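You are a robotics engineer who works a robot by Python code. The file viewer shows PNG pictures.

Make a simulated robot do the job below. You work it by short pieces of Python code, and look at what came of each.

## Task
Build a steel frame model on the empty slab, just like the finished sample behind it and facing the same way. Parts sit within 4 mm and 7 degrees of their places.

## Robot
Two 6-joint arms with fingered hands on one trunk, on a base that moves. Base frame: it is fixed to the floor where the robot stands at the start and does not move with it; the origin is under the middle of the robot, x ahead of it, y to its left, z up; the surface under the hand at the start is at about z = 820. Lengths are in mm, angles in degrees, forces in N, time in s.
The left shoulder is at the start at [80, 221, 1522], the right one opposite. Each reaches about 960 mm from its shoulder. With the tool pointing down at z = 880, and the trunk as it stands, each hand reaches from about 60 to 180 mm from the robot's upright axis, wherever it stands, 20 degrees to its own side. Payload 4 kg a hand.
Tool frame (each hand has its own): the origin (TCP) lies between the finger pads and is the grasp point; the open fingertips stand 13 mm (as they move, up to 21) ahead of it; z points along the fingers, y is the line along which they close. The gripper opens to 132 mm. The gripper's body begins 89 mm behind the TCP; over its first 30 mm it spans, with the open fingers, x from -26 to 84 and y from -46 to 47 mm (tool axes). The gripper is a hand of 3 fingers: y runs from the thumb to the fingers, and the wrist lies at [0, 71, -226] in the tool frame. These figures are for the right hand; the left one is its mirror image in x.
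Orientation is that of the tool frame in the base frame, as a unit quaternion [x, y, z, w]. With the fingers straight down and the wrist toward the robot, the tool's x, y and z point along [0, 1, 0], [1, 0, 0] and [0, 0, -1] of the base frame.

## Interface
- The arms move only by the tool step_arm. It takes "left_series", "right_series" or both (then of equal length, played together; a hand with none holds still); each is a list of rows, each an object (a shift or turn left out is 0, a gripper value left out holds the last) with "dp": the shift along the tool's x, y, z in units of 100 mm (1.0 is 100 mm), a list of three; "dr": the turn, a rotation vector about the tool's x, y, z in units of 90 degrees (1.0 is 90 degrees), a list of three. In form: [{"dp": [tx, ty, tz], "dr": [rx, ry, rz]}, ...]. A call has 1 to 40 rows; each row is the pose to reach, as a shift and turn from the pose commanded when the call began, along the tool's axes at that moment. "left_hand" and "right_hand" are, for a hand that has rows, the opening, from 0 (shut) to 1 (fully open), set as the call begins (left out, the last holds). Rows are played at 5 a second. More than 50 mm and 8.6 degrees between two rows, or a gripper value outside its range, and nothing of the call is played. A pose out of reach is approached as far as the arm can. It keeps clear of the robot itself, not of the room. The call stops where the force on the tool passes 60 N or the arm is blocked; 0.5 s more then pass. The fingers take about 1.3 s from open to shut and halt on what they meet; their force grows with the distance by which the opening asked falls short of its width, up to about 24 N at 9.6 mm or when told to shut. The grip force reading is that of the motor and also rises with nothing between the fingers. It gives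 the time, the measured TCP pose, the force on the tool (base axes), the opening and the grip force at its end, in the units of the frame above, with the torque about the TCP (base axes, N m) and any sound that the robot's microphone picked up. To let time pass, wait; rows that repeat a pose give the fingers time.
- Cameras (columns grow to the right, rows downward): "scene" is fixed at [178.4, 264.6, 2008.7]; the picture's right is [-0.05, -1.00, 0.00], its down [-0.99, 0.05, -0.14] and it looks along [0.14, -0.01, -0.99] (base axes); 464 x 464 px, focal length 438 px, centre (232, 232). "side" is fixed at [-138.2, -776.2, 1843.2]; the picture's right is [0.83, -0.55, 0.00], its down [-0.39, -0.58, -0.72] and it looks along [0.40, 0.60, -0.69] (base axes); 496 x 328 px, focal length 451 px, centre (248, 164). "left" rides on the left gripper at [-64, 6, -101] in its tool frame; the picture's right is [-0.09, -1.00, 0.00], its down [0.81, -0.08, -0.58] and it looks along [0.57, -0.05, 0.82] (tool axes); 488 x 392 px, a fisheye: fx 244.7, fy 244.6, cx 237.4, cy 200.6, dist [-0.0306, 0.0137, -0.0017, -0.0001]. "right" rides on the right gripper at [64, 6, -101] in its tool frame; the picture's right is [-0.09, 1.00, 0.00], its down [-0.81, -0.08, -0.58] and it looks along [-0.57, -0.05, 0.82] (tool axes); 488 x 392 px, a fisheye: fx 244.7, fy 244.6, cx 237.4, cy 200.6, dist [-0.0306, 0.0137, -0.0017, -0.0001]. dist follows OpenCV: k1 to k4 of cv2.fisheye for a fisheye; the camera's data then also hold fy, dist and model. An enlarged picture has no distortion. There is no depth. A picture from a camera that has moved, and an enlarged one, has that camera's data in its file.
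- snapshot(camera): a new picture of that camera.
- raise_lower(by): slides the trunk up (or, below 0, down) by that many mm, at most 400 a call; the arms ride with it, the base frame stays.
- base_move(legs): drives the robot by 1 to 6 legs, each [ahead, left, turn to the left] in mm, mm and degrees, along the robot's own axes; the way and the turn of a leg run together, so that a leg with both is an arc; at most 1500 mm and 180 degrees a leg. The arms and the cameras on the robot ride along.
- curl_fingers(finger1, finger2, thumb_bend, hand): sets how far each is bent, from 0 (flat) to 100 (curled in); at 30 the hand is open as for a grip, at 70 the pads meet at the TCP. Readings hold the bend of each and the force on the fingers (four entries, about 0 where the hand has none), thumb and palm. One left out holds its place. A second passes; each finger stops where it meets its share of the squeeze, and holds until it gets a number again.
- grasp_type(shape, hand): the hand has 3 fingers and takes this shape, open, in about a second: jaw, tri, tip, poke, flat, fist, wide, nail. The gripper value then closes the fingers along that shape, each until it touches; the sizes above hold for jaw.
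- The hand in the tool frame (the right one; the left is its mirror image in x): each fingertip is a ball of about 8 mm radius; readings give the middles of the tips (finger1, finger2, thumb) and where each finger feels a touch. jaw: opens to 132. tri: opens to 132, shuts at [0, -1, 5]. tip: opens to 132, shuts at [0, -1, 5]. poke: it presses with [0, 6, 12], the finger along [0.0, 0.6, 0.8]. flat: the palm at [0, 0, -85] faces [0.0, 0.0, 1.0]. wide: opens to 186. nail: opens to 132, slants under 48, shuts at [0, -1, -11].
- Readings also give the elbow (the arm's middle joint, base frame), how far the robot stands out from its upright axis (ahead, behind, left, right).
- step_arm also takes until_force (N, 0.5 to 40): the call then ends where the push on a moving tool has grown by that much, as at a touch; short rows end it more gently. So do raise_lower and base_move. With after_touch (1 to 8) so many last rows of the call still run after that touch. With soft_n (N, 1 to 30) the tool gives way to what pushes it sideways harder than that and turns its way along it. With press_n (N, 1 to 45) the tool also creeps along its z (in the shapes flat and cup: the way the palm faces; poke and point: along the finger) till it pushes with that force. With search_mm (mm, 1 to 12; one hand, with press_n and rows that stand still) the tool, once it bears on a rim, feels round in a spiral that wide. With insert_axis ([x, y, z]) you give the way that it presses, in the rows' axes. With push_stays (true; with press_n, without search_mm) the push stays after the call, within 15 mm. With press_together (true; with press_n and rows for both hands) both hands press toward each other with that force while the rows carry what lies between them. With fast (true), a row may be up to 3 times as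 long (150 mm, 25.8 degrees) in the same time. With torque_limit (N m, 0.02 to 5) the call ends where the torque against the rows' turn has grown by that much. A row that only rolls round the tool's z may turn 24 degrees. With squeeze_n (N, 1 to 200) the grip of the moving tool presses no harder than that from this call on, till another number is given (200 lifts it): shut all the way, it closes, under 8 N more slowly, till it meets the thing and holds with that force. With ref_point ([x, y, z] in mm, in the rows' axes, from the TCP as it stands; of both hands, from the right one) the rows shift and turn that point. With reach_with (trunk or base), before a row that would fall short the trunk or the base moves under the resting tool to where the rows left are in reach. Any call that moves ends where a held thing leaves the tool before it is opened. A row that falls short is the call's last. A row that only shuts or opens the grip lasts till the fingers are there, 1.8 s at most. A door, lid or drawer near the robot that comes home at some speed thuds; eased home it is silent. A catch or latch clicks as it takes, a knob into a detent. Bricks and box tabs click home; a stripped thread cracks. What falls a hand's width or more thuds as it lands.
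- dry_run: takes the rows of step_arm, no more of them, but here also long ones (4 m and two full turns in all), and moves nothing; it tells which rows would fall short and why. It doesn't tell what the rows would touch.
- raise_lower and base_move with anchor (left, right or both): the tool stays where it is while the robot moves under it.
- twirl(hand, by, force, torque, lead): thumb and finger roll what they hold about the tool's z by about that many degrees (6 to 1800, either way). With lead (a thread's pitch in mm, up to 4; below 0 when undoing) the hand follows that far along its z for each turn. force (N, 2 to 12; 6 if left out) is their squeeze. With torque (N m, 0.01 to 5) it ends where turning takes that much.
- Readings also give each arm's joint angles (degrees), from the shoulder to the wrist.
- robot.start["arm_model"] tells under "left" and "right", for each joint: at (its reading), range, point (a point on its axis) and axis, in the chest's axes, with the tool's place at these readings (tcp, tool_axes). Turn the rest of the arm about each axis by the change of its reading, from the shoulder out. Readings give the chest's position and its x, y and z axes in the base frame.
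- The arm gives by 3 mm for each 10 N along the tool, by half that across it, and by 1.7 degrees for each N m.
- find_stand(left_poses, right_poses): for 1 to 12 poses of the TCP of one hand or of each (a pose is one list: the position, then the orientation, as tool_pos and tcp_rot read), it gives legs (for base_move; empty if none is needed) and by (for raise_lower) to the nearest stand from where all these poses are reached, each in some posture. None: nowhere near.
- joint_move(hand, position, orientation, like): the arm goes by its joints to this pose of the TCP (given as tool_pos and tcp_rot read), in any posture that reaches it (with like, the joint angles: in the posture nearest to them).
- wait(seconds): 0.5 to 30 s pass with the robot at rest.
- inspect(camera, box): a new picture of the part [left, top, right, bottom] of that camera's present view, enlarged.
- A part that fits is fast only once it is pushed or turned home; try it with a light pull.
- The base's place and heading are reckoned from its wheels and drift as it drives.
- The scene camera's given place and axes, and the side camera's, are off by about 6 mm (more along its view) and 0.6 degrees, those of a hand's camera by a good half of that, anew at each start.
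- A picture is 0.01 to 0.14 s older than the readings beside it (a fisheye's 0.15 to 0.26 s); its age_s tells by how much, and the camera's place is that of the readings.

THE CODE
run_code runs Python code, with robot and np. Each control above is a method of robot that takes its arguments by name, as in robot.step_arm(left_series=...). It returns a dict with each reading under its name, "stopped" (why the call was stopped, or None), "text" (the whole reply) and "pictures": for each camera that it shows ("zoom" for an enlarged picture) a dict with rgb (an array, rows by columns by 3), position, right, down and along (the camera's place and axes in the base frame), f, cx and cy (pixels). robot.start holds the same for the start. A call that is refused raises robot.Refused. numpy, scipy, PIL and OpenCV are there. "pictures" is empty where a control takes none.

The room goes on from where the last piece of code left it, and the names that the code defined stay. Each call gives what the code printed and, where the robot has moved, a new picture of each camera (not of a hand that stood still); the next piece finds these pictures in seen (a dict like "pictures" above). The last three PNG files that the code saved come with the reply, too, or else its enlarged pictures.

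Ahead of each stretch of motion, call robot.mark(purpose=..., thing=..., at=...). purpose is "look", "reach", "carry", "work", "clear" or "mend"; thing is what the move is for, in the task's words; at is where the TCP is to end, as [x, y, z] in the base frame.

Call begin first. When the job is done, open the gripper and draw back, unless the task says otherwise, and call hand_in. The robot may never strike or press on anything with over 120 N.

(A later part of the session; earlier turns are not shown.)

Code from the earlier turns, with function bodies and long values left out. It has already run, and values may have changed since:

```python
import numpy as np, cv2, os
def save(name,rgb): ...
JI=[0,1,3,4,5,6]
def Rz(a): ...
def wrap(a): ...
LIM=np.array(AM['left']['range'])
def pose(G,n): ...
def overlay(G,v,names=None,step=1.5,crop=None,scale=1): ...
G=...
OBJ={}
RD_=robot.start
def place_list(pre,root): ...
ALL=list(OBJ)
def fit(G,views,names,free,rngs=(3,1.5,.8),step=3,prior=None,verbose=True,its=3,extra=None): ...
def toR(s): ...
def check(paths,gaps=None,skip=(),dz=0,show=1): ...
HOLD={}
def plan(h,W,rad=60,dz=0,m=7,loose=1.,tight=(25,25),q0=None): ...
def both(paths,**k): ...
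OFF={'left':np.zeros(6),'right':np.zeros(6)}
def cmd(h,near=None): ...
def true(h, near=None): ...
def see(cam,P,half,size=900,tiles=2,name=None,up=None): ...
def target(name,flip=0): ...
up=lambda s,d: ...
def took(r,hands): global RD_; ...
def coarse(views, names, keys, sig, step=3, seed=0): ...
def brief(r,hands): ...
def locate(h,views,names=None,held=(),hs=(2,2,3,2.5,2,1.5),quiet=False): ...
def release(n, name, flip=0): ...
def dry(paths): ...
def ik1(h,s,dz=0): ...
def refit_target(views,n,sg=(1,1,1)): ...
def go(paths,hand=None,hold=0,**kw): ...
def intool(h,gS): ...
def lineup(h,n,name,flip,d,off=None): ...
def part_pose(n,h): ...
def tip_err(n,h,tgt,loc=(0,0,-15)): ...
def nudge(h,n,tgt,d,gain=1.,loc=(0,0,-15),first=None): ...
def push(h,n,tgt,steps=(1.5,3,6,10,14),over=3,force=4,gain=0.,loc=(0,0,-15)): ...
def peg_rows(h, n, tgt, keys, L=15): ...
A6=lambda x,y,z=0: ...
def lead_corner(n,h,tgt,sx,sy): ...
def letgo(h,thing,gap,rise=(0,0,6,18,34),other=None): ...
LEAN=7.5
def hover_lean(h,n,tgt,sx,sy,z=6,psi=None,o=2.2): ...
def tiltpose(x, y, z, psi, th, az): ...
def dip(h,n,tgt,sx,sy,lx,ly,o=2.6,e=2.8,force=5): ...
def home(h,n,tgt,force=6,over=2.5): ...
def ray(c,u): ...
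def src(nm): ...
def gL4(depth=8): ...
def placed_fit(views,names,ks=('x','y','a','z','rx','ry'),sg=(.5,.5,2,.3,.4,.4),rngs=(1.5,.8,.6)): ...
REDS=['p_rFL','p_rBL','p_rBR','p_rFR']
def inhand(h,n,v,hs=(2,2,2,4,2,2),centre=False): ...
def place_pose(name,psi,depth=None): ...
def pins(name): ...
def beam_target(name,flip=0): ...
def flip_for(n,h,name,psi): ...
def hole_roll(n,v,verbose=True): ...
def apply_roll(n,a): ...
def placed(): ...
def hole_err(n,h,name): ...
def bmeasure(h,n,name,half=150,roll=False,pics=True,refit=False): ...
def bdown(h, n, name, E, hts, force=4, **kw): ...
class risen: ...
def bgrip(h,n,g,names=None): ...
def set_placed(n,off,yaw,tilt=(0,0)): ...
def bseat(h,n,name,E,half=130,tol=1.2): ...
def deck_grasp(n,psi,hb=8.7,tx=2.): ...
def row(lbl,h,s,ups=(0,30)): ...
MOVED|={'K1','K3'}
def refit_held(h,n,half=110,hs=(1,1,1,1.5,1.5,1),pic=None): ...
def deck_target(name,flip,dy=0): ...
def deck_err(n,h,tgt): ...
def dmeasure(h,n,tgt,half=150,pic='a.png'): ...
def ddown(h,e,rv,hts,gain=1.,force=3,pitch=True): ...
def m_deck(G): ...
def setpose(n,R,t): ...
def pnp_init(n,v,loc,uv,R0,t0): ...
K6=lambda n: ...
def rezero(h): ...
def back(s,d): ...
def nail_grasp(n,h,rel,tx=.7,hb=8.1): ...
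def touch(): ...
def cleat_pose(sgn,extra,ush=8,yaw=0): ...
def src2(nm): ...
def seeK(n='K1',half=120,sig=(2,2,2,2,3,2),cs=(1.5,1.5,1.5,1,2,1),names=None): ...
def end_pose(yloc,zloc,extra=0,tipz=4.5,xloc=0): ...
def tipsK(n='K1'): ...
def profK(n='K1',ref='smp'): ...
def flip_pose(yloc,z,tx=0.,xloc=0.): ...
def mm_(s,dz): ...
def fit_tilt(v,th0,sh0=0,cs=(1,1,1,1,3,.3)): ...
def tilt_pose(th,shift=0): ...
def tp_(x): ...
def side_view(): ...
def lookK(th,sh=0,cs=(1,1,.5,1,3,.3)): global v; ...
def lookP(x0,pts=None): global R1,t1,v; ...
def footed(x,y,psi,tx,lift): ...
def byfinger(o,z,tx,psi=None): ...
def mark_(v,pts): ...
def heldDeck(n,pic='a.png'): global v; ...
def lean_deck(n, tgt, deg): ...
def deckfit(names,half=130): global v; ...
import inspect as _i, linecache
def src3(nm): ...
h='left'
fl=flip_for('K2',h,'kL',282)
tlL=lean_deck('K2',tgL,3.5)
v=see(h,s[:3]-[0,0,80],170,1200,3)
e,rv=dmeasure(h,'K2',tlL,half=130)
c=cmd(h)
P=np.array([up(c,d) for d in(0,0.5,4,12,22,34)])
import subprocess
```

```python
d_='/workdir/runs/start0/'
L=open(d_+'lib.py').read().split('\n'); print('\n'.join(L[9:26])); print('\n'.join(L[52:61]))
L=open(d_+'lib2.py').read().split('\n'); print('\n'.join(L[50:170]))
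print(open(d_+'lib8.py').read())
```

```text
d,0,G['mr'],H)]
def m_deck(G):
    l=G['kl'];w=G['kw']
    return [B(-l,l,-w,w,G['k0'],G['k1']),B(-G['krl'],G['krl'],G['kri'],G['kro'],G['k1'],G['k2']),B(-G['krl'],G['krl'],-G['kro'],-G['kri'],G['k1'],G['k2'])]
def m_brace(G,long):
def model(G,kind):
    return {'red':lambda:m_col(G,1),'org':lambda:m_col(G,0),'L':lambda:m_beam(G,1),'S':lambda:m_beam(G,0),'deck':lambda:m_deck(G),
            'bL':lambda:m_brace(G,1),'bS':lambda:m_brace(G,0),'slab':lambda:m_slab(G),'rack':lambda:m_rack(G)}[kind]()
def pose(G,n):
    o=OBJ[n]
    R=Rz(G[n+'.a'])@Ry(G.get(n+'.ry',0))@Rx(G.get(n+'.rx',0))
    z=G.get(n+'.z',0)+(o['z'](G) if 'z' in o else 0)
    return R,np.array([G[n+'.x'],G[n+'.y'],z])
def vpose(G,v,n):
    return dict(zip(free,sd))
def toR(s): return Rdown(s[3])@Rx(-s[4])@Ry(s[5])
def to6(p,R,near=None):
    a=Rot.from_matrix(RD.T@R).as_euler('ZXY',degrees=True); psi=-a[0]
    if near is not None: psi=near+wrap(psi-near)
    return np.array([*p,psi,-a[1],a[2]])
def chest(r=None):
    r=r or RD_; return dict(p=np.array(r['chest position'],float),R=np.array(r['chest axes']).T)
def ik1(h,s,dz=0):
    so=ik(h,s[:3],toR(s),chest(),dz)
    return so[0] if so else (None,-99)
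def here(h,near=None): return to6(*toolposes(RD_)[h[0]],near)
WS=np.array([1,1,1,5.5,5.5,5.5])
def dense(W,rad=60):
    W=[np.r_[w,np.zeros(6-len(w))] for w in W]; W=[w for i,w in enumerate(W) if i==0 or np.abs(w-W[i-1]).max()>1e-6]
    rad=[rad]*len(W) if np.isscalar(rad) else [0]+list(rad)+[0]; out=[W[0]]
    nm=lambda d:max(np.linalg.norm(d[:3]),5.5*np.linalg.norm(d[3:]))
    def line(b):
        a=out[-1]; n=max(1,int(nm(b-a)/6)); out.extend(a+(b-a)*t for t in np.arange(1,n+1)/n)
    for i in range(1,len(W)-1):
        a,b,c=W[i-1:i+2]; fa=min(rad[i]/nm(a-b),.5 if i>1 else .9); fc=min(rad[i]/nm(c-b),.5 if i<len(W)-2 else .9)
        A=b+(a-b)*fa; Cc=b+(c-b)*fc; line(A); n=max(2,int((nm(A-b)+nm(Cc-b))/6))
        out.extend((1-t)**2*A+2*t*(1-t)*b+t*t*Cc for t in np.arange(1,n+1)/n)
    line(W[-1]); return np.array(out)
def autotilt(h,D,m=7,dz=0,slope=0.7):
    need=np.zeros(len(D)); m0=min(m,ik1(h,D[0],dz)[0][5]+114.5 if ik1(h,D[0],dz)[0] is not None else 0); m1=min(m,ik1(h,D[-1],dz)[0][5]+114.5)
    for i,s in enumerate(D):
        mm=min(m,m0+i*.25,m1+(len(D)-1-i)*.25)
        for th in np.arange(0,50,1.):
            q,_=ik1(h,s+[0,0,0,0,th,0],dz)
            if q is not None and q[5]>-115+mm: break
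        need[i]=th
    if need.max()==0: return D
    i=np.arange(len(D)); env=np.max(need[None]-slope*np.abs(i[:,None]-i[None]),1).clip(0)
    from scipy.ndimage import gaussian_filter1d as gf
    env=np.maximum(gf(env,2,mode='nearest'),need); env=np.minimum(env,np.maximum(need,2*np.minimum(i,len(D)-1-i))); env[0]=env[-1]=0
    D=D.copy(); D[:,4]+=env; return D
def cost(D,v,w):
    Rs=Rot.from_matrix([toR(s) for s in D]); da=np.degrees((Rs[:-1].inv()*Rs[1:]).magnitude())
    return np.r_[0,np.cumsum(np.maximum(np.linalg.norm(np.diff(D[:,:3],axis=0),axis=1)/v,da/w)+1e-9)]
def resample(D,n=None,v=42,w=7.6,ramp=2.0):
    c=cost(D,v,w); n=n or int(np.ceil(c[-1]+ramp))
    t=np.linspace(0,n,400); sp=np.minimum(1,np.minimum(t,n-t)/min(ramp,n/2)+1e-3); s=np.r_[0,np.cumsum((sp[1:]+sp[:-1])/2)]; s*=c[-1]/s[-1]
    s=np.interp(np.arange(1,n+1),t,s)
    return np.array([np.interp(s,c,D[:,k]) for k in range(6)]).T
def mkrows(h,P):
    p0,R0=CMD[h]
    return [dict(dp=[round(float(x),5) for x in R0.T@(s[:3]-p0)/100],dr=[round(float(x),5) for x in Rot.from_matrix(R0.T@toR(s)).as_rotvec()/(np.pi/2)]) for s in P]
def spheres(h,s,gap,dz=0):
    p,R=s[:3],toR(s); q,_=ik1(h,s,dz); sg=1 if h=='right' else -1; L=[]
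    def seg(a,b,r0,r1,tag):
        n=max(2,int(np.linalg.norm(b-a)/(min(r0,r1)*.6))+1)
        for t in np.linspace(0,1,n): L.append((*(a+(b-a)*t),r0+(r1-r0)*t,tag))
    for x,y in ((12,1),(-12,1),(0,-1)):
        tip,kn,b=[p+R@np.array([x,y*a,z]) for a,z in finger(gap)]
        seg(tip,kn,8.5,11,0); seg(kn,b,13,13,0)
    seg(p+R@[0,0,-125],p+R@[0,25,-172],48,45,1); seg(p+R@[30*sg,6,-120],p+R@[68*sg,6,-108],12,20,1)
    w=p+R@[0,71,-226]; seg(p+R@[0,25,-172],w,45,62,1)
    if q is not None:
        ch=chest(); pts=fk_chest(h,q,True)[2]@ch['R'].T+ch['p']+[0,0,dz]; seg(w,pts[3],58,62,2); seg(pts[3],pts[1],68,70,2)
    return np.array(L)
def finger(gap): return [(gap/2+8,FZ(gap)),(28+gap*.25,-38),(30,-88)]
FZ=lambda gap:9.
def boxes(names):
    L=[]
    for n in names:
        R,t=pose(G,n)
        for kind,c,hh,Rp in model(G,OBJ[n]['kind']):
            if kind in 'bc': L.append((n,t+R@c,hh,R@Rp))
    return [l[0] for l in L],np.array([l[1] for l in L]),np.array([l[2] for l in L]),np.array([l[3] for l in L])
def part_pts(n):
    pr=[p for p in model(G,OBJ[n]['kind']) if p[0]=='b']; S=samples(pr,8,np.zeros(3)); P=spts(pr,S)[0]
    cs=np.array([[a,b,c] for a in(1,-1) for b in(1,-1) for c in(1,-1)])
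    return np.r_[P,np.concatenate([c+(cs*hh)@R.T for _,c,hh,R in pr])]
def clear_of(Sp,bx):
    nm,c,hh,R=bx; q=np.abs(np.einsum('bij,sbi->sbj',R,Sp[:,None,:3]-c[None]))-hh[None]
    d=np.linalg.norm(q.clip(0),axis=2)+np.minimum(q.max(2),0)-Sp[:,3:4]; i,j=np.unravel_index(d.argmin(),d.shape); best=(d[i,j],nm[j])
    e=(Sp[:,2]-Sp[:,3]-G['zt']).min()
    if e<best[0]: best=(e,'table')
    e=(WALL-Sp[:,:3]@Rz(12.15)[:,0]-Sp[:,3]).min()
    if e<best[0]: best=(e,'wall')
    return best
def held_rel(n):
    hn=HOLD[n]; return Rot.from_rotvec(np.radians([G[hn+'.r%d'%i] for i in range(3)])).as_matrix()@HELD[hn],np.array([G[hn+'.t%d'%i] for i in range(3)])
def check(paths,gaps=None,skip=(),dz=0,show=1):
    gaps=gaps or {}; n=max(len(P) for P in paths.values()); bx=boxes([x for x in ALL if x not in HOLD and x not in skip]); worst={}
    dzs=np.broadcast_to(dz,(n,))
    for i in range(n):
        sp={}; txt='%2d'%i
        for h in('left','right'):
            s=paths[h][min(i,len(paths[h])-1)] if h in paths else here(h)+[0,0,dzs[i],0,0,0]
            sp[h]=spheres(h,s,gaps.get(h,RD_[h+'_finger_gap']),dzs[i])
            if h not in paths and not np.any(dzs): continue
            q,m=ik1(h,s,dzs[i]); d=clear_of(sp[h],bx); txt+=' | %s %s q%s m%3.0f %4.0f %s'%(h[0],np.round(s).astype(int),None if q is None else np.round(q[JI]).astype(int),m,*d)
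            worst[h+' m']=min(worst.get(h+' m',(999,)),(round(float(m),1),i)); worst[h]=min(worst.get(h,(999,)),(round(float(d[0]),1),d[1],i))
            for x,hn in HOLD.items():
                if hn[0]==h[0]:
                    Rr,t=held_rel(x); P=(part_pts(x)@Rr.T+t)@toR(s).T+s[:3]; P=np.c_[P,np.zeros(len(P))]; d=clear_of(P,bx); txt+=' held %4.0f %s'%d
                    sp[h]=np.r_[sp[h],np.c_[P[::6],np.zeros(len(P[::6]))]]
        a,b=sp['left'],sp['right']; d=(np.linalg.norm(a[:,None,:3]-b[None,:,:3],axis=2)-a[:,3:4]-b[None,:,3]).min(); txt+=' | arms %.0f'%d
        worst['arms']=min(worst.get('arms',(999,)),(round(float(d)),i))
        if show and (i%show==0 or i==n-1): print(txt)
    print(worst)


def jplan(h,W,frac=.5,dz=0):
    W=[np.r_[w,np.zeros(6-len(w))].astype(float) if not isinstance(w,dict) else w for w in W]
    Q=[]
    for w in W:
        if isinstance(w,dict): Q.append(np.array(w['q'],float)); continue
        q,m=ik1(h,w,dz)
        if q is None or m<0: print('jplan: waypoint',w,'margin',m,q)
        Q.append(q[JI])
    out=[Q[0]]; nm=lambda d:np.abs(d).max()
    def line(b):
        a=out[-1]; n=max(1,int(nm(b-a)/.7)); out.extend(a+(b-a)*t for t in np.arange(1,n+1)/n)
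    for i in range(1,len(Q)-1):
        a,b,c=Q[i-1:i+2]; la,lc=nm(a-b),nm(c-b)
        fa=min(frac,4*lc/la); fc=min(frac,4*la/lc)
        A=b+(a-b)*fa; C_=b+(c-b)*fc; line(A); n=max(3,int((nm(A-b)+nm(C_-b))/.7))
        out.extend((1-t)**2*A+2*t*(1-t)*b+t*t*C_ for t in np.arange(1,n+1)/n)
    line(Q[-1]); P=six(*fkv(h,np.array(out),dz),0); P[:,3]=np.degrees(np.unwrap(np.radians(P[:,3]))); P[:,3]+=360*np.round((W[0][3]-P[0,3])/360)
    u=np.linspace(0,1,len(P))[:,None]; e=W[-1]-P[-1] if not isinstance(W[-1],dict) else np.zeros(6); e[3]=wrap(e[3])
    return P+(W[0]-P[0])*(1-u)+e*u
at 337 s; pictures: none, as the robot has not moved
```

```python
L=open(d_+'lib3.py').read().split('\n'); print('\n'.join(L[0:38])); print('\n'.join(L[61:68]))
L=open(d_+'lib4.py').read().split('\n'); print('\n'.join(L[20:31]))
L=open(d_+'lib7.py').read().split('\n'); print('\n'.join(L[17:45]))
for nm in ('target','place_pose','peg_rows','refit_target','refit_held','placed_fit','set_placed','placed','statics','report','part_pose','intool','short','risen','rezero','mm_','near','A6','grasp_pose','tool_for'):
    f=globals()[nm]
    if f.__code__.co_filename!='<string>':
        src2(nm)
    else: print('#',nm,'in lib')
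print(LEAN,HOLD,MOVED,placed())
```

```text
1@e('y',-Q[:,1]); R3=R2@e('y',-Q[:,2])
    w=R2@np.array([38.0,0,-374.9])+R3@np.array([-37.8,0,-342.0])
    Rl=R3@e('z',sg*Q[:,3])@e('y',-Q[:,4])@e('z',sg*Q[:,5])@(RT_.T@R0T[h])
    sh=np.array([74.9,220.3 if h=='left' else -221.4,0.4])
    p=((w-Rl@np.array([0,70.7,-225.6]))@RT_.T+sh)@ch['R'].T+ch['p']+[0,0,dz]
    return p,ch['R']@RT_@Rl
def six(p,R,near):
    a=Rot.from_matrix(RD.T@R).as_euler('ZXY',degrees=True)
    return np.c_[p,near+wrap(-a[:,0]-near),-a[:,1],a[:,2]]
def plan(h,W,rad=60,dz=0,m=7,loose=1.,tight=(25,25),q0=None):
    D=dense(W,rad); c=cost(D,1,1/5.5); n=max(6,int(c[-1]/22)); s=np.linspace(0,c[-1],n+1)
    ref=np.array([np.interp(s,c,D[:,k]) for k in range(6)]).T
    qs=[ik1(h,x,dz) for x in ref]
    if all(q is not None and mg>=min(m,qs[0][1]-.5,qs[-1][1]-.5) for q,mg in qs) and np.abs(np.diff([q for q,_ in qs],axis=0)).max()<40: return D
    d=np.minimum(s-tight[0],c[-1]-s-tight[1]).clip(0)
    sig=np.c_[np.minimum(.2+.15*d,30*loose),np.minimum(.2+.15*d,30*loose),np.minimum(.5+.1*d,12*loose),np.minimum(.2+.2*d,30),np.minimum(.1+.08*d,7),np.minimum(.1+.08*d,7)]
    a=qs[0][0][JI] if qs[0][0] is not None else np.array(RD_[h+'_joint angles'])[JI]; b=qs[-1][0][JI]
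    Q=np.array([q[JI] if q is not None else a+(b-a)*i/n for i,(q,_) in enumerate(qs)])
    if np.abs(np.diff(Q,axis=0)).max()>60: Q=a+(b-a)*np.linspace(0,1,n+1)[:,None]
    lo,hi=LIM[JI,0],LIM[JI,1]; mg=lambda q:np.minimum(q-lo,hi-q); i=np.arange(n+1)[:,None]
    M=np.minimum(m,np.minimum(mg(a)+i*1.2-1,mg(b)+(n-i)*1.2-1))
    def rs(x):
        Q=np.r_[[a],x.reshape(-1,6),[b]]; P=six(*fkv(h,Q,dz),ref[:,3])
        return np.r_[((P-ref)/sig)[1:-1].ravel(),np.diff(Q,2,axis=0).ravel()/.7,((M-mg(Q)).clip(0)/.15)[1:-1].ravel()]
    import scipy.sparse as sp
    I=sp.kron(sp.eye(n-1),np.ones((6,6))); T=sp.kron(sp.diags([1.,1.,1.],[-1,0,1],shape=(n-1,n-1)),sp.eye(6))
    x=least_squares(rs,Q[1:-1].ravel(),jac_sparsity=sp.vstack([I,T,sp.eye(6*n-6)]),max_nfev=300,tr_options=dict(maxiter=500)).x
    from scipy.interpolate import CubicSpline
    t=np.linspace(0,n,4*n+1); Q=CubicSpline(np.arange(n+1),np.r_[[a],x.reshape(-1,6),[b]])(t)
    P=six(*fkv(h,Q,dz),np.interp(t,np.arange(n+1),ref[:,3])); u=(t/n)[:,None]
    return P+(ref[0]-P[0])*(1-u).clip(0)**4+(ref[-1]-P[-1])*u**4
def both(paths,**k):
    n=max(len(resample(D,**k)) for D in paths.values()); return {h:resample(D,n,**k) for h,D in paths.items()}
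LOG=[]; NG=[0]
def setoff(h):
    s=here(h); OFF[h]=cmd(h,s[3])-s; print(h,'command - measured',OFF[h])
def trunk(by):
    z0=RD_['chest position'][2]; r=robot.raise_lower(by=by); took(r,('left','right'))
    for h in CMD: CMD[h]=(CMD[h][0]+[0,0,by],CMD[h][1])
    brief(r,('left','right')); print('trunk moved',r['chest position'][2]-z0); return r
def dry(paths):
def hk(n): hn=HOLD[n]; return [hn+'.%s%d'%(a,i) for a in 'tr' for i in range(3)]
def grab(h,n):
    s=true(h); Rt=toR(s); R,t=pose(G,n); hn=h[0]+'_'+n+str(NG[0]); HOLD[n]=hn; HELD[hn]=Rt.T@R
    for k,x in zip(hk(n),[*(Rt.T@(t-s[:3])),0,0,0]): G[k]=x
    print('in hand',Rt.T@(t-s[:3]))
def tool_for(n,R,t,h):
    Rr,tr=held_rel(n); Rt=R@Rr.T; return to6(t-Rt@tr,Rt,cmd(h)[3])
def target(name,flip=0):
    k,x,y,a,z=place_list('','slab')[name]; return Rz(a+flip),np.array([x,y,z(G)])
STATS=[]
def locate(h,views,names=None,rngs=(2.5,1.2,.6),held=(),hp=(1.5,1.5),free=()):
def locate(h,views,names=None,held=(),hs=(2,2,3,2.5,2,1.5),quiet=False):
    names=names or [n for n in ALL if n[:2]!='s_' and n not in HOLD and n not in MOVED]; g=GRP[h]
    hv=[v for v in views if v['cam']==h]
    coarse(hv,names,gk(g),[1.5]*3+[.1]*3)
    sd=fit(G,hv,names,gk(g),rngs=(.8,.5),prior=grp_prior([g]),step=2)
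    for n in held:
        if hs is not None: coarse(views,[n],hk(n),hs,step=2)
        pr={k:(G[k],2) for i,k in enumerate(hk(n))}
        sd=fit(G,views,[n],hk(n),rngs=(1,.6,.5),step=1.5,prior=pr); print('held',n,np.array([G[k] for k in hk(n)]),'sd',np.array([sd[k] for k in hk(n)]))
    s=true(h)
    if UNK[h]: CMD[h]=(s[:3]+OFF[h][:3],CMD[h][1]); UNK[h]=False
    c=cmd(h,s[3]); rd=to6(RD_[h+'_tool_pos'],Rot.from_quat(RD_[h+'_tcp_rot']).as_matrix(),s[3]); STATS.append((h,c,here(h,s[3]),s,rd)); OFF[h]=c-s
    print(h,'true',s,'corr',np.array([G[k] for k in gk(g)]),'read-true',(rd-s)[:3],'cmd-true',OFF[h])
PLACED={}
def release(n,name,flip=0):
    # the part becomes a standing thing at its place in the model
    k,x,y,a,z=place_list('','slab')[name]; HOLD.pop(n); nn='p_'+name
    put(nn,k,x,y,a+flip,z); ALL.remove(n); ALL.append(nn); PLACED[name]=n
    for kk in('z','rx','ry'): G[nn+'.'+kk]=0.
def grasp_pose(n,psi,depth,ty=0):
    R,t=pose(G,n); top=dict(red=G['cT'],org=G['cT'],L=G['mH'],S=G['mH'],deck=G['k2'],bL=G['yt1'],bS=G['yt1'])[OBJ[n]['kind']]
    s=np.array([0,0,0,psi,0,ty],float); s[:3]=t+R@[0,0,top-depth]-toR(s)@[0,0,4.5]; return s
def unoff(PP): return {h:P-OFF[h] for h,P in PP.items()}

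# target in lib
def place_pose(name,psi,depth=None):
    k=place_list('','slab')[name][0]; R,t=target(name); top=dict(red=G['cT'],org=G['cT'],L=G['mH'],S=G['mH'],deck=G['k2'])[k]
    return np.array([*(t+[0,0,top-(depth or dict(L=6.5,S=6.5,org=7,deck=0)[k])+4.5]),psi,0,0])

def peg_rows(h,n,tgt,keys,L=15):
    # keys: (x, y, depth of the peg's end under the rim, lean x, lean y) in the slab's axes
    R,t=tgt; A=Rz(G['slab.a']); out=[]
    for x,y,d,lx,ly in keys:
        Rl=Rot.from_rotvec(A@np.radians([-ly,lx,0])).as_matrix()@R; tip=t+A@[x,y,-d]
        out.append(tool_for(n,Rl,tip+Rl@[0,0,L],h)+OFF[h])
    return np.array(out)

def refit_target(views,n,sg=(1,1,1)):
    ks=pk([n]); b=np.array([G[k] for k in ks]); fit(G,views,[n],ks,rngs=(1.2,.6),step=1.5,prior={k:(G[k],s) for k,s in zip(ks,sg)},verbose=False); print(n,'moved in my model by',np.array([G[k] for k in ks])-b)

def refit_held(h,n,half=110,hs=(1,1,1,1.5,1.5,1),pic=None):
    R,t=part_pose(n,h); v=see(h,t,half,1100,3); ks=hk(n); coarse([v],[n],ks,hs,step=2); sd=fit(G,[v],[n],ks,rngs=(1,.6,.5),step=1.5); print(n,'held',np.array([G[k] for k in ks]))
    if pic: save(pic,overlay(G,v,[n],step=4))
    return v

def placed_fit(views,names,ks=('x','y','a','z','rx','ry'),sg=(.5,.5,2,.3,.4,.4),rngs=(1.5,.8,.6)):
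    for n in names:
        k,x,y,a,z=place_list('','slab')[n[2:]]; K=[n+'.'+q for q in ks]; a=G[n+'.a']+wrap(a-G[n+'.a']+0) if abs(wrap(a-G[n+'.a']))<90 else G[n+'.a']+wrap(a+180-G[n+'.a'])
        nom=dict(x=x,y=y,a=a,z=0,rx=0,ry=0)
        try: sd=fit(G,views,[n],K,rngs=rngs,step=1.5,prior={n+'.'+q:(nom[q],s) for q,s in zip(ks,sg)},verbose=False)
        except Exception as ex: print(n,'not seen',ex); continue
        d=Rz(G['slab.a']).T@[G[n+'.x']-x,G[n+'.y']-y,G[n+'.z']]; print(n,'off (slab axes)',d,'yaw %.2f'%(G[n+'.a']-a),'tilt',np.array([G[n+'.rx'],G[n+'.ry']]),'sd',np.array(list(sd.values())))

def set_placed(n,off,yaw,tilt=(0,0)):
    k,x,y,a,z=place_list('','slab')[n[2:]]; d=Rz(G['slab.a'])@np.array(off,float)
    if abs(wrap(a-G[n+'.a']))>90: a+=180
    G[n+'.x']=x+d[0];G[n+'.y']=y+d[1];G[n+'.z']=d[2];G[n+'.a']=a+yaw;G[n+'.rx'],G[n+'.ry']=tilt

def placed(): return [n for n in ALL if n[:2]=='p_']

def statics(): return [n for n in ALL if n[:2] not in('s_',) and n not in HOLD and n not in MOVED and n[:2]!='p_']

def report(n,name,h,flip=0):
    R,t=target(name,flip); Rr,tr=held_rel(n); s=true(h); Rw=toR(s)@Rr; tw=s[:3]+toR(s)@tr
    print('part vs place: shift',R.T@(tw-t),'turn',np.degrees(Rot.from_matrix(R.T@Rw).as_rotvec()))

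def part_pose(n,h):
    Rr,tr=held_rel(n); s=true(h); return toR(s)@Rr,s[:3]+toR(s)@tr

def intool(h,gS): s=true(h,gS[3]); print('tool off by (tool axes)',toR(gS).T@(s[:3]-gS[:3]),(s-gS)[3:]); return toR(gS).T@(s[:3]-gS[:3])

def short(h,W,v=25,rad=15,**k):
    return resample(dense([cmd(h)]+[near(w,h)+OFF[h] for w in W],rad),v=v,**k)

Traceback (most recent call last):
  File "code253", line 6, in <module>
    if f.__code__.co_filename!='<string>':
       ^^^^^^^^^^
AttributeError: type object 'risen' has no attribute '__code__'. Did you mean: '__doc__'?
at 337 s; pictures: none, as the robot has not moved
```

```python
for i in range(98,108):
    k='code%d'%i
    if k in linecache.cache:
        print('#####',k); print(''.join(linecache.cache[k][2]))
L=open(d_+'lib.py').read().split('\n'); print('\n'.join(L[9:20]))
print(LEAN,HOLD,MOVED,placed())
```

```text
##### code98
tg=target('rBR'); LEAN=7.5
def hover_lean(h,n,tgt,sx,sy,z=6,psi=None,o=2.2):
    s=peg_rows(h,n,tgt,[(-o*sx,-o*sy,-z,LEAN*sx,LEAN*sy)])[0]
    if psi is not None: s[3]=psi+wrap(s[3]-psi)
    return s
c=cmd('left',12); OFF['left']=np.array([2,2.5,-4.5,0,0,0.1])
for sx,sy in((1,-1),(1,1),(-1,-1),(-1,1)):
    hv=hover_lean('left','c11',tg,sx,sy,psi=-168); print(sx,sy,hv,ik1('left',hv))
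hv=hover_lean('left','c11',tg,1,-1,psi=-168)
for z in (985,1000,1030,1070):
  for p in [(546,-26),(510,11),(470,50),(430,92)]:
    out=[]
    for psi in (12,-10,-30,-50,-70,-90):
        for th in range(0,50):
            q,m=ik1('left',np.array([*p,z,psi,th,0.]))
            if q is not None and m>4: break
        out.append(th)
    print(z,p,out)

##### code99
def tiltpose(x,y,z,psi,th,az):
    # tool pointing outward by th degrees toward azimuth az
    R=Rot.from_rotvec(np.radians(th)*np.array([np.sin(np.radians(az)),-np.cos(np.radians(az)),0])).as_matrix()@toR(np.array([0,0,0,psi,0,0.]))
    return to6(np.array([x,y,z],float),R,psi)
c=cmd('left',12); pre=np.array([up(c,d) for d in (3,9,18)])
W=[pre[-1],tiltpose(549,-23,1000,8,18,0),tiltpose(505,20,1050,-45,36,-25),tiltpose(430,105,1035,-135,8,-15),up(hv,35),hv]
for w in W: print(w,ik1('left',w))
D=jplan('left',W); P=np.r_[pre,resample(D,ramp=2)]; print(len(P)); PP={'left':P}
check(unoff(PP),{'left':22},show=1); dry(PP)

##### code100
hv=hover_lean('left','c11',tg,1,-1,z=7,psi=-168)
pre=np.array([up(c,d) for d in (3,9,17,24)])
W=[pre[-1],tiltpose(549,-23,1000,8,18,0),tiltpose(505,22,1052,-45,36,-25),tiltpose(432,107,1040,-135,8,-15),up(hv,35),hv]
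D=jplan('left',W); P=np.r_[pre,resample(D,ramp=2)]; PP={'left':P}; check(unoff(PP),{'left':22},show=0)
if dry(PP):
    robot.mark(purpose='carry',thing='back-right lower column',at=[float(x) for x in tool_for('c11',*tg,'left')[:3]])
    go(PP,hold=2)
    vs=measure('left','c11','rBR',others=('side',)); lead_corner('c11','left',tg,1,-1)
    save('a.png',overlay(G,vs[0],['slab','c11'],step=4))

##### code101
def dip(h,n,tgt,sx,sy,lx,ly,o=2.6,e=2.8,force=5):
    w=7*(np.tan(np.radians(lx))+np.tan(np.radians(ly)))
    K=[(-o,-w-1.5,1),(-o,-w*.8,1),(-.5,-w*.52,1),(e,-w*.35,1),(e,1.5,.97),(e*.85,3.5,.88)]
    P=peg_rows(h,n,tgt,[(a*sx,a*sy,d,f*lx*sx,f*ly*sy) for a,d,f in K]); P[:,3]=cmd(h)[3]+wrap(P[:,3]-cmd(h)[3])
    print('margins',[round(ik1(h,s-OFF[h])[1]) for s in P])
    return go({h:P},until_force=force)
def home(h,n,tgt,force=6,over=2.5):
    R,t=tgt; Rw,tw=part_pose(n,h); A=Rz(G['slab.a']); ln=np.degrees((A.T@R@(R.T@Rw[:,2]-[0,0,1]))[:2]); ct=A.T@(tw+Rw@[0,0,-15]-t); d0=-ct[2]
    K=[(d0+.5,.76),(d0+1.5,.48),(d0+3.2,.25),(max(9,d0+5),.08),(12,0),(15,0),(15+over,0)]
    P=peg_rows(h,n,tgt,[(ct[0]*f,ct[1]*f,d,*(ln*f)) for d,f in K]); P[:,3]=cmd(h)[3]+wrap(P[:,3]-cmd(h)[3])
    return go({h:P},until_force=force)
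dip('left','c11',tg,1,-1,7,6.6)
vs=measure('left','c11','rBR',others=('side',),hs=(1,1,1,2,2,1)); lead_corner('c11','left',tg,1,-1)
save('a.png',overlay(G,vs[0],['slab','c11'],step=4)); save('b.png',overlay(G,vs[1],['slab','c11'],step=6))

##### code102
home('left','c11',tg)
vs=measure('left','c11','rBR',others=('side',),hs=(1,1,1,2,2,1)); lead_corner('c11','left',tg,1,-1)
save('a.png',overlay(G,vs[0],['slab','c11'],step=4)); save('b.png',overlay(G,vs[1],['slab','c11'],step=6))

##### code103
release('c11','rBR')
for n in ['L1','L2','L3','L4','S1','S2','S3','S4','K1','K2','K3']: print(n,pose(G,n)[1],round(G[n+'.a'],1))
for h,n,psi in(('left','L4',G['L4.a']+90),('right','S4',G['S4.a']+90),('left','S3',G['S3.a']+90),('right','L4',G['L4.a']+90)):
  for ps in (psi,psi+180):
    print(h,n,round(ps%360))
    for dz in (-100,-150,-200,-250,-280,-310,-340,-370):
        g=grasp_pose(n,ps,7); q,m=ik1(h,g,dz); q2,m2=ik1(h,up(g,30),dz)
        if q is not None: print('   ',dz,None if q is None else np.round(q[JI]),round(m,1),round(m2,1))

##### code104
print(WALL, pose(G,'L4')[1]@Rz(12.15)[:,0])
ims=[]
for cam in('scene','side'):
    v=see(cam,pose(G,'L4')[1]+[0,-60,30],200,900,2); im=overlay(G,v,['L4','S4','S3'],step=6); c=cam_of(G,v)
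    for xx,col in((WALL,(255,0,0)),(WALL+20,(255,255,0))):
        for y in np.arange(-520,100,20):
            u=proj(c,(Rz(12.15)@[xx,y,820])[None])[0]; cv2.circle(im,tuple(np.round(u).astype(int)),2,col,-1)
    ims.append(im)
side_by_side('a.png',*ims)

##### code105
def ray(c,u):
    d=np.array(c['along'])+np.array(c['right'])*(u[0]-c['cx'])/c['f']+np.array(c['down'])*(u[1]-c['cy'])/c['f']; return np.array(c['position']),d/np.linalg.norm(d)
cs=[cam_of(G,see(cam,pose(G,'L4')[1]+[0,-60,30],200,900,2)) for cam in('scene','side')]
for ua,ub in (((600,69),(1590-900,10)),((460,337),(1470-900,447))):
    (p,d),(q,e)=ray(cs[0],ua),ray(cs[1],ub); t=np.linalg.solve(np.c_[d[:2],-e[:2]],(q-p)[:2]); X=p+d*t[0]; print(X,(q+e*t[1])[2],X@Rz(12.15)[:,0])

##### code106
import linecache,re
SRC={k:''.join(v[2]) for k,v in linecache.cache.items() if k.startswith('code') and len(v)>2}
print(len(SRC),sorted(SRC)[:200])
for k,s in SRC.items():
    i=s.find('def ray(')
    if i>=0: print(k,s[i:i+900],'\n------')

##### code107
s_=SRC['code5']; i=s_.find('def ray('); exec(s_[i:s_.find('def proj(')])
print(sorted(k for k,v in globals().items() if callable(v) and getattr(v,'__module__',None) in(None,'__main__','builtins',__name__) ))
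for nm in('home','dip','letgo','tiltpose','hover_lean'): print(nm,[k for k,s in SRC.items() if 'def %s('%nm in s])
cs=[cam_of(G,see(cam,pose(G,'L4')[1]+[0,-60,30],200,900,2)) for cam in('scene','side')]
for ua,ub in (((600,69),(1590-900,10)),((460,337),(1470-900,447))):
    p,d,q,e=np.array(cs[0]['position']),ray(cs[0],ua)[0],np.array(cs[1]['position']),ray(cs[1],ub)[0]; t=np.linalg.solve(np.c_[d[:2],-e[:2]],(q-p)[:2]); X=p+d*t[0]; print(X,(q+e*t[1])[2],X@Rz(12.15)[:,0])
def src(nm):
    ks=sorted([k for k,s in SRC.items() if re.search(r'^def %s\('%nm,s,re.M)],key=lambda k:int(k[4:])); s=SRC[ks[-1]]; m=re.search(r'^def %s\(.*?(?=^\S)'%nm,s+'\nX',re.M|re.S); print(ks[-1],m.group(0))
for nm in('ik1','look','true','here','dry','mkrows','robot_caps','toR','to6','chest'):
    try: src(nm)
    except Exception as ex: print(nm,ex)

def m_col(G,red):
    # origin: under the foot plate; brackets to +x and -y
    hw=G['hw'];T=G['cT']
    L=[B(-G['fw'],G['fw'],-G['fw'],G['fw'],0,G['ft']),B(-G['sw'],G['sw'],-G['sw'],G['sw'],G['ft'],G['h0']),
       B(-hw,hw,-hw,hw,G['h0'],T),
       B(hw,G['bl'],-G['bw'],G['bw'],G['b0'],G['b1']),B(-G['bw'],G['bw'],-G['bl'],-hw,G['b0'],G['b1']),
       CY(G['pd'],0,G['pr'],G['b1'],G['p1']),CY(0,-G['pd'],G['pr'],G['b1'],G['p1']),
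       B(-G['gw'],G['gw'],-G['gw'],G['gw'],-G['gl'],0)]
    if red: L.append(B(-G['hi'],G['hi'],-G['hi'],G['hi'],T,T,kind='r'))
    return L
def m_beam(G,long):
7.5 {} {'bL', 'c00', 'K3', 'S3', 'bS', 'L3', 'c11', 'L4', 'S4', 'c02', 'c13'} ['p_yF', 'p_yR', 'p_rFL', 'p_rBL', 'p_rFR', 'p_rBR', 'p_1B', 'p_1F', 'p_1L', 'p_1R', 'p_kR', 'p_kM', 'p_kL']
at 337 s; pictures: none, as the robot has not moved
```

```python
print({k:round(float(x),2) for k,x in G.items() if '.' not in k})
for nm,(k,x,y,a,z) in place_list('','slab').items(): print(nm,k,round(x,1),round(y,1),round(a,1),round(z(G),2))
for n in ('c01','c10','c03','c12','L1','L2','S1','S2'): print(n,OBJ[n]['kind'],np.round(pose(G,n)[1],1),round(G[n+'.a'],1))
for n in REDS: print(n,[round(float(G[k]),2) for k in K6(n)])
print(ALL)
for nm in ('mm_','near','A6','K6','rezero','up','back','setpose'):
    try: src2(nm)
    except Exception as ex: print(nm,ex)
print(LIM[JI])
```

```text
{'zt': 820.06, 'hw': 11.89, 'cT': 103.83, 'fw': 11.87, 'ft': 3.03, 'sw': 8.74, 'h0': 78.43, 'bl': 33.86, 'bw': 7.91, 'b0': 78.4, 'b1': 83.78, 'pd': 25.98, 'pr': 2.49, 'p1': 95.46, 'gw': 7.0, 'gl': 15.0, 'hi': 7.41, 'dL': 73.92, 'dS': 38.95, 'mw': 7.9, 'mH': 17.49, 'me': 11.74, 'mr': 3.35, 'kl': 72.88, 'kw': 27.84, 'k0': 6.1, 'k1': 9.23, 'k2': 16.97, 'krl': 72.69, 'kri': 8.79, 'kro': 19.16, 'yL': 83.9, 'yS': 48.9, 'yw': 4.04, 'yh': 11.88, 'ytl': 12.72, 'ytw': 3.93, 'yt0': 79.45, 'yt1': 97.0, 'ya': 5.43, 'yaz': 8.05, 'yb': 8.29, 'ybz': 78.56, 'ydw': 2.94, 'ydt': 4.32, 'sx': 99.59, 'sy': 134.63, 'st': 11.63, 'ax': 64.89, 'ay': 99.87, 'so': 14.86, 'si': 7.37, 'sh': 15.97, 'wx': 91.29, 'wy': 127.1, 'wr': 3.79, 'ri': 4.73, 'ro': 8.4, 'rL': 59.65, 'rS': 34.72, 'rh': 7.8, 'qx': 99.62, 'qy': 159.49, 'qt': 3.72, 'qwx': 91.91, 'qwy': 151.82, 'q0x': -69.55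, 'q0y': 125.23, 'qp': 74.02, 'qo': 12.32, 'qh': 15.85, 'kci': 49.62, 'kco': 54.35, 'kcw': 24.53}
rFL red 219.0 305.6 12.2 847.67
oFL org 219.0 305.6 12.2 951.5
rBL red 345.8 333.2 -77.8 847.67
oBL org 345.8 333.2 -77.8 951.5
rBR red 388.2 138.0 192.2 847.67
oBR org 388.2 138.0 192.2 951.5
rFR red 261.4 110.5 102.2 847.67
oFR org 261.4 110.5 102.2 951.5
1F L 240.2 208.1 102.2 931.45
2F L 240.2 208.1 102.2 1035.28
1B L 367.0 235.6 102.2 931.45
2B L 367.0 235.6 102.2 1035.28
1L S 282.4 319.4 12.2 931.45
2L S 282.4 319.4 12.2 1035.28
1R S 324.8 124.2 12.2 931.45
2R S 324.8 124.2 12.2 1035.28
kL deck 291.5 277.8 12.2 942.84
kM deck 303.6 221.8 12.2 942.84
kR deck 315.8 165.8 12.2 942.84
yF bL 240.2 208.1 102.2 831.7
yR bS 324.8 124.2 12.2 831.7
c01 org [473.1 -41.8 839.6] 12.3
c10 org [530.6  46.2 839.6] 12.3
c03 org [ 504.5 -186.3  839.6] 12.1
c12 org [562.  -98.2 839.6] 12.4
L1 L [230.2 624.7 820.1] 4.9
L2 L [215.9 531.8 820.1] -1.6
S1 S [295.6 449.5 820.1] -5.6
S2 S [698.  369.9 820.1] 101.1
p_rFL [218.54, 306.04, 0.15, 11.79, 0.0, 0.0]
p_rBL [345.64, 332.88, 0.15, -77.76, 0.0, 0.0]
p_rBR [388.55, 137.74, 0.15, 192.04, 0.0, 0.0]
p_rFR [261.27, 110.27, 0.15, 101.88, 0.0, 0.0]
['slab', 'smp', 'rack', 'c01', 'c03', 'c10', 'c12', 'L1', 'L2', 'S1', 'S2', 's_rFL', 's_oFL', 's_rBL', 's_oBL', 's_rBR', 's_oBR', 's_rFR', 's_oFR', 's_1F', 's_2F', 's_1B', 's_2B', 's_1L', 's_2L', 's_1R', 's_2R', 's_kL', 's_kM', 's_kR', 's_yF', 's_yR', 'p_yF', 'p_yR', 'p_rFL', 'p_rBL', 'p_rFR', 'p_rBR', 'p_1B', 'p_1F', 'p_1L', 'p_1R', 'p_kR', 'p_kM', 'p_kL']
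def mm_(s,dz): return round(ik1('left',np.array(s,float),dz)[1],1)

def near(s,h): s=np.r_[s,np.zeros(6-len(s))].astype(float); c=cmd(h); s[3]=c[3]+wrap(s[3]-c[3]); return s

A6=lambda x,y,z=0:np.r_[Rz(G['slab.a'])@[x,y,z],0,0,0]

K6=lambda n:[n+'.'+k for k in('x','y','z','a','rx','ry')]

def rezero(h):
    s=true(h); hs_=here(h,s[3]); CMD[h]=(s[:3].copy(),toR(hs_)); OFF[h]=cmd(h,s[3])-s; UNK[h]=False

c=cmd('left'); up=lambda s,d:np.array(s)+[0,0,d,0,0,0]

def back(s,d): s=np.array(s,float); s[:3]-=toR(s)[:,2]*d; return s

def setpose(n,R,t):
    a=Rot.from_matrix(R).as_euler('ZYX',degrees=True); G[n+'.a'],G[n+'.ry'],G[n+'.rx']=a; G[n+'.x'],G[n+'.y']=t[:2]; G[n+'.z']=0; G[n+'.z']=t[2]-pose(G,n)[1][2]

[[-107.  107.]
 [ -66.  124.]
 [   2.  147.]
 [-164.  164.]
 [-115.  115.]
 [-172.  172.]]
at 337 s; pictures: none, as the robot has not moved
```

```python
def gpose(n,psi,tx=0,ty=0,depth=7):
    R,t=pose(G,n); s=np.array([0,0,0,psi,tx,ty],float); s[:3]=t+R@[0,0,G['cT']-depth]-toR(s)@[0,0,4.5]; return s
for hh in('left','right'):
  for n in('c10','c01','c12','c03'):
    for ps in(12.3,-77.7):
        print(hh,n,ps,' | '.join('tx%d,ty%d: %4.1f/%4.1f'%(tx,ty,ik1(hh,gpose(n,ps,tx,ty))[1],ik1(hh,up(gpose(n,ps,tx,ty),22))[1]) for tx,ty in((0,0),(3,0),(6,0),(0,5),(0,-5))))
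for hh in('left','right'):
  for nm in('oFL','oBL','oBR','oFR'):
    for ps in(12.2,102.2,192.2,282.2):
        s=place_pose(nm,ps); q,m=ik1(hh,s); q2,m2=ik1(hh,up(s,25))
        if m>-8: print(hh,nm,ps,'grip',round((ps-place_list('','slab')[nm][3]+12.2)%360),round(m,1),round(m2,1),np.round(q[JI]))
```

```text
left c10 12.3 tx0,ty0:  2.4/-2.1 | tx3,ty0:  3.0/-1.3 | tx6,ty0:  3.9/-0.2 | tx0,ty5:  2.9/-2.0 | tx0,ty-5:  2.5/-1.8
left c10 -77.7 tx0,ty0:  9.0/ 5.2 | tx3,ty0:  9.9/ 6.2 | tx6,ty0: 11.0/ 7.3 | tx0,ty5:  9.8/ 6.3 | tx0,ty-5:  8.7/ 4.5
left c01 12.3 tx0,ty0:  4.1/ 0.2 | tx3,ty0:  5.1/ 1.2 | tx6,ty0:  6.2/ 2.5 | tx0,ty5:  3.9/-0.3 | tx0,ty-5:  4.7/ 1.0
left c01 -77.7 tx0,ty0:  3.6/-0.4 | tx3,ty0:  4.5/ 0.7 | tx6,ty0:  5.7/ 1.9 | tx0,ty5:  4.1/ 0.4 | tx0,ty-5:  3.5/-0.8
left c12 12.3 tx0,ty0: -99.0/-99.0 | tx3,ty0: -99.0/-99.0 | tx6,ty0: -99.0/-99.0 | tx0,ty5: -99.0/-99.0 | tx0,ty-5: -99.0/-99.0
left c12 -77.7 tx0,ty0: -99.0/-99.0 | tx3,ty0: -99.0/-99.0 | tx6,ty0: -99.0/-99.0 | tx0,ty5: -99.0/-99.0 | tx0,ty-5: -99.0/-99.0
left c03 12.3 tx0,ty0: -99.0/-99.0 | tx3,ty0: -99.0/-99.0 | tx6,ty0: -99.0/-99.0 | tx0,ty5: -99.0/-99.0 | tx0,ty-5: -99.0/-99.0
left c03 -77.7 tx0,ty0: -99.0/-99.0 | tx3,ty0: -99.0/-99.0 | tx6,ty0: -99.0/-99.0 | tx0,ty5: -99.0/-99.0 | tx0,ty-5: -99.0/-99.0
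right c10 12.3 tx0,ty0: -99.0/ 4.7 | tx3,ty0:  9.9/ 3.0 | tx6,ty0:  8.2/ 2.7 | tx0,ty5: -99.0/ 3.7 | tx0,ty-5: -99.0/ 7.4
right c10 -77.7 tx0,ty0: 37.6/34.4 | tx3,ty0: 37.9/34.6 | tx6,ty0: 38.2/34.7 | tx0,ty5: 40.5/37.4 | tx0,ty-5: 35.4/32.1
right c01 12.3 tx0,ty0: -7.2/-11.3 | tx3,ty0: -6.0/-10.0 | tx6,ty0: -4.5/-8.4 | tx0,ty5: -7.0/-11.1 | tx0,ty-5: -7.3/-11.5
right c01 -77.7 tx0,ty0: 28.3/25.4 | tx3,ty0: 28.7/25.7 | tx6,ty0: 29.2/26.0 | tx0,ty5: 31.8/28.9 | tx0,ty-5: 25.2/22.2
right c12 12.3 tx0,ty0:  2.7/-3.3 | tx3,ty0:  1.8/-3.3 | tx6,ty0:  2.0/-2.6 | tx0,ty5:  2.8/-3.2 | tx0,ty-5:  3.0/-3.1
right c12 -77.7 tx0,ty0: 26.4/23.2 | tx3,ty0: 27.1/23.8 | tx6,ty0: 27.8/24.4 | tx0,ty5: 28.8/25.8 | tx0,ty-5: 24.5/21.2
right c03 12.3 tx0,ty0: -8.2/-12.3 | tx3,ty0: -6.9/-10.8 | tx6,ty0: -5.3/-9.2 | tx0,ty5: -8.3/-12.4 | tx0,ty-5: -8.1/-12.1
right c03 -77.7 tx0,ty0: 16.5/13.5 | tx3,ty0: 17.5/14.4 | tx6,ty0: 18.5/15.4 | tx0,ty5: 19.1/16.2 | tx0,ty-5: 14.2/11.1
left oFL 282.2 grip 282 9.0 7.5 [   6.  -36.  136.  -41. -102.  -92.]
left oBL 102.2 grip 192 -4.0 -7.2 [  36.  -10.  118.   42. -119.   84.]
left oBL 192.2 grip 282 3.9 4.7 [ 26. -24. 129.  10. -66. 165.]
left oBL 282.2 grip 12 9.3 6.0 [   9.  -14.  121.  -42. -106.  -99.]
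left oBR 102.2 grip 282 17.5 16.9 [ -3. -12. 120.  39. -95. 113.]
left oBR 192.2 grip 12 22.2 18.7 [ -22.  -18.  125.  -22.  -73. -146.]
left oFR 102.2 grip 12 12.9 9.0 [-14. -33. 134.  36. -83. 117.]
left oFR 192.2 grip 102 12.5 8.6 [ -48.  -33.  135.  -34.  -80. -121.]
right oFL 12.2 grip 12 0.8 -2.5 [ -69.   33.   61.   36. -114.   66.]
right oFL 192.2 grip 192 25.0 25.0 [ -82.   22.   79.  -37.  -86. -113.]
right oFL 282.2 grip 282 24.3 22.8 [-71.  16.  87.  21. -69. 148.]
right oBL 192.2 grip 282 37.2 37.2 [ -70.   32.   63.  -34.  -74. -119.]
right oBL 282.2 grip 12 38.4 36.4 [-60.  30.  67.  28. -68. 134.]
right oBR 192.2 grip 12 34.0 32.1 [ -55.    7.  100.  -27.  -77. -138.]
right oBR 282.2 grip 102 30.2 26.8 [-42.   9.  97.  34. -85. 123.]
right oFR 192.2 grip 102 29.6 26.0 [ -70.   -6.  114.  -33.  -85. -126.]
right oFR 282.2 grip 192 31.7 28.4 [-53.  -7. 115.  30. -81. 133.]
at 337 s; pictures: none, as the robot has not moved
```

```python
for hh,n,ps in(('right','c12',12.3),('right','c10',12.3),('left','c01',12.3),('left','c10',12.3),('left','c10',-77.7),('left','c01',-77.7)):
    print(hh,n,ps,' | '.join('tx%d: %4.1f/%4.1f/%4.1f'%(tx,*[ik1(hh,up(gpose(n,ps,tx),u))[1] for u in(0,10,17)]) for tx in(0,4,8,12,16,20)), np.round(ik1(hh,up(gpose(n,ps,4),10))[0][JI]))
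for dz in(-20,-40,-60,-80,-100):
    print(dz,' | '.join('%s %d: %4.1f/%4.1f'%(n,ps,*[ik1('left',up(gpose(n,ps,0),u),dz)[1] for u in(0,17)]) for n in('c12','c03') for ps in(12.3,-77.7)))
print(RD_['chest position'])
```

```text
right c12 12.3 tx0:  2.7/-0.2/-2.1 | tx4:  1.8/-0.5/-2.0 | tx8:  2.5/ 0.4/-1.0 | tx12:  4.0/ 2.0/ 0.7 | tx16:  6.1/ 4.2/ 2.9 | tx20:  8.7/ 6.9/ 5.6 [ -14.   31.   49.    1. -115.    2.]
right c10 12.3 tx0: -99.0/10.7/ 6.7 | tx4:  9.1/ 6.0/ 4.1 | tx8:  8.0/ 5.6/ 4.0 | tx12:  8.6/ 6.5/ 5.1 | tx16: 10.1/ 8.1/ 6.8 | tx20: 12.2/10.3/ 9.0 [ -29.   37.   37.   10. -109.   17.]
left c01 12.3 tx0:  4.1/ 2.3/ 1.1 | tx4:  5.4/ 3.7/ 2.5 | tx8:  7.1/ 5.4/ 4.2 | tx12:  9.0/ 7.3/ 6.1 | tx16: 11.2/ 9.5/ 8.3 | tx20: 13.6/11.9/10.7 [ -29.   22.   63.   25. -111.   45.]
left c10 12.3 tx0:  2.4/ 0.3/-1.1 | tx4:  3.2/ 1.3/-0.0 | tx8:  4.7/ 2.8/ 1.5 | tx12:  6.5/ 4.7/ 3.5 | tx16:  8.7/ 7.0/ 5.8 | tx20: 11.3/ 9.5/ 8.3 [ -18.   26.   57.   19. -114.   33.]
left c10 -77.7 tx0:  9.0/ 7.2/ 6.0 | tx4: 10.2/ 8.5/ 7.3 | tx8: 11.7/10.0/ 8.9 | tx12: 13.5/11.8/10.6 | tx16: 15.4/13.7/12.5 | tx20: 17.4/15.7/14.5 [ -26.   23.   62.  -29. -106.  -54.]
left c01 -77.7 tx0:  3.6/ 1.7/ 0.5 | tx4:  4.9/ 3.1/ 1.9 | tx8:  6.5/ 4.8/ 3.6 | tx12:  8.5/ 6.8/ 5.6 | tx16: 10.7/ 9.0/ 7.8 | tx20: 13.1/11.4/10.3 [ -38.   22.   62.  -24. -112.  -43.]
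-20 c12 12: -99.0/-99.0 | c12 -77: -99.0/-99.0 | c03 12: -99.0/-99.0 | c03 -77: -99.0/-99.0
-40 c12 12: -99.0/-99.0 | c12 -77: -99.0/-99.0 | c03 12: -99.0/-99.0 | c03 -77: -99.0/-99.0
-60 c12 12: -99.0/ 9.5 | c12 -77: -99.0/ 9.6 | c03 12: -99.0/14.2 | c03 -77: -99.0/-99.0
-80 c12 12:  8.4/ 3.8 | c12 -77:  8.4/ 3.5 | c03 12: 13.2/ 8.5 | c03 -77: -99.0/-99.0
-100 c12 12:  3.1/-0.5 | c12 -77:  2.8/-0.8 | c03 12:  7.9/ 4.4 | c03 -77: -99.0/ 1.1
[1.2, -1.0, 1584.0]
at 337 s; pictures: none, as the robot has not moved
```

```python
h='left'
MOVED|={'K1','K2'}
def otarget(c):
    R,t=pose(G,'p_r'+c); return Rz(G['p_r'+c+'.a']),t+R@[0,0,G['cT']]
g=gpose('c10',-77.7,3); hv=up(g,42); print(g,ik1(h,hv))
s=true(h); mid=s*.5+hv*.5; mid[2]=992
D=plan(h,[s,mid,hv],rad=90); PP=both({h:D},v=44); check(PP,{h:42},show=1); dry({h:PP[h]+OFF[h]})
check({h:hv[None]},{h:132},show=1)
for c in('FL','BL','BR','FR'):
    tg=otarget(c); print(c,np.round(tg[1]-target('o'+c)[1],2))
```

```text
[530.59  46.43 940.96 -77.7    3.     0.  ] (array([ -26.45,   22.25,    0.  ,   67.53,  -30.32, -112.  ,  -57.26]), np.float64(3.0043551885869846))
 0 | l [300 271 986 -78   3   0] q[  -2  -23  118  -37 -103  -82] m 12   13 p_kL | arms 302
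 1 | l [322 249 987 -79   3   0] q[  -7  -19  115  -37 -106  -79] m  9   14 p_kL | arms 302
 2 | l [352 220 989 -81   3   1] q[ -12  -15  112  -36 -108  -77] m  7   15 p_kM | arms 302
 3 | l [382 191 989 -84   4   2] q[ -16  -10  108  -36 -108  -75] m  7   15 p_kM | arms 302
 4 | l [413 163 988 -86   4   3] q[ -19   -6  104  -36 -108  -74] m  7   25 p_rBR | arms 302
 5 | l [443 135 986 -86   5   4] q[ -21    0   98  -35 -108  -71] m  7   42 p_rBR | arms 302
 6 | l [474 107 983 -85   5   4] q[ -23    6   90  -34 -108  -68] m  7   44 c10 | arms 298
 7 | l [503  77 982 -81   4   2] q[ -25   14   80  -32 -111  -63] m  4   28 c10 | arms 287
 8 | l [523  53 983 -78   3   0] q[ -26   21   70  -31 -113  -58] m  2   29 c10 | arms 279
 9 | l [531  46 983 -78   3   0] q[ -26   22   68  -30 -112  -57] m  3   30 c10 | arms 274
{'left m': (2.3, 8), 'left': (12.8, 'p_kL', 0), 'arms': (274, 9)}
['every row is in reach']
 0 | l [531  46 983 -78   3   0] q[ -26   22   68  -30 -112  -57] m  3   50 c01 | arms 274
{'left m': (3.0, 0), 'left': (50.1, 'c01', 0), 'arms': (274, 0)}
FL [-0.47  0.39  0.15]
BL [-0.2  -0.29  0.15]
BR [ 0.35 -0.24  0.15]
FR [-0.1  -0.19  0.15]
at 337 s; pictures: scene, side
```

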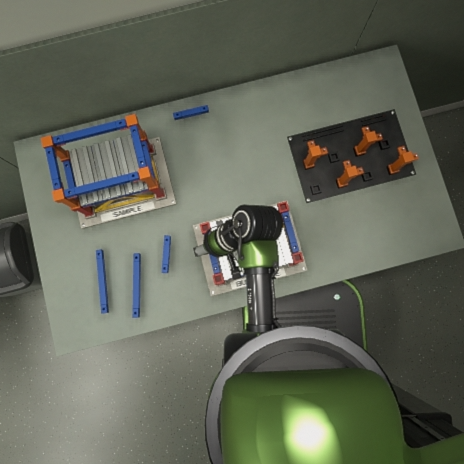

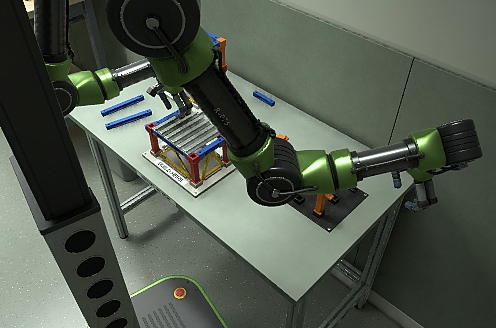

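```python
hv=up(g,34); mid=s*.5+hv*.5; mid[2]=994
D=plan(h,[s,mid,hv],rad=90); PP=both({h:D},v=44); check(PP,{h:42},show=0)
RACK=lambda:['rack','slab']+[n for n in('c10','c01','c12','c03') if n in ALL and n not in HOLD and n not in MOVED]+[p for p in placed() if p[2] in 'r1']
if dry({h:PP[h]+OFF[h]}):
    robot.mark(purpose='reach',thing='front-left upper column',at=[float(x) for x in g[:3]])
    go({h:PP[h]+OFF[h]})
    r=robot.grasp_type(shape='jaw',hand=h); took(r,(h,)); brief(r,(h,))
    v=see(h,pose(G,'c10')[1]+[0,0,50],130,1200,3); locate(h,[v],names=RACK()); refit_target([v],'c10'); g=gpose('c10',G['c10.a']-90,3); intool(h,g)
    save('a.png',overlay(G,v,RACK(),step=4))
```

```text
{'left m': (3.4, 8), 'left': (12.9, 'p_kL', 0), 'arms': (272, 9)}
['every row is in reach']
t339.7 left [532.42  49.15 974.74 -77.54   3.14   0.01] F [0.3, -0.2, -0.2] M [-0.02, 0.03, -0.01] gap 41.9 ff [0.0, 0.0, 0.0, 0.1, 0.1, 0.0] tips [[-11.6, 28.0, -11.4], [11.8, 28.3, -11.4], [0.6, -29.7, -11.2]] q [-26.1, 22.0, 0.0, 66.6, -30.1, -110.7, -56.7] chest [2.1, -0.8, 1585.2]
t340.6 left [532.81  48.77 974.62 -77.57   3.17  -0.  ] F [0.0, -0.2, -0.1] M [-0.01, -0.01, -0.01] gap 128.9 ff [0.0, 0.0, 0.0, 0.0, 0.1, 0.1] tips [[-12.4, 69.9, 6.0], [11.9, 71.4, 5.8], [0.2, -74.0, 3.5]] q [-26.1, 22.0, 0.0, 66.6, -30.0, -110.7, -56.7] chest [2.6, -1.1, 1585.2]
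fit n 1475 median |e| mm 0.107
left true [533.41  48.62 975.21 -77.57   3.19   0.05] corr [ 0.51 -0.14  0.53 -0.01 -0.06  0.01] read-true [1.49 0.68 0.59] cmd-true [-1.   -1.11  5.11 -0.18 -0.33  0.07]
c10 moved in my model by [-0.04  0.01  0.02]
tool off by (tool axes) [  3.25   0.28 -34.29] [0.11 0.19 0.05]
at 341 s; pictures: scene, left, side, a.png
```

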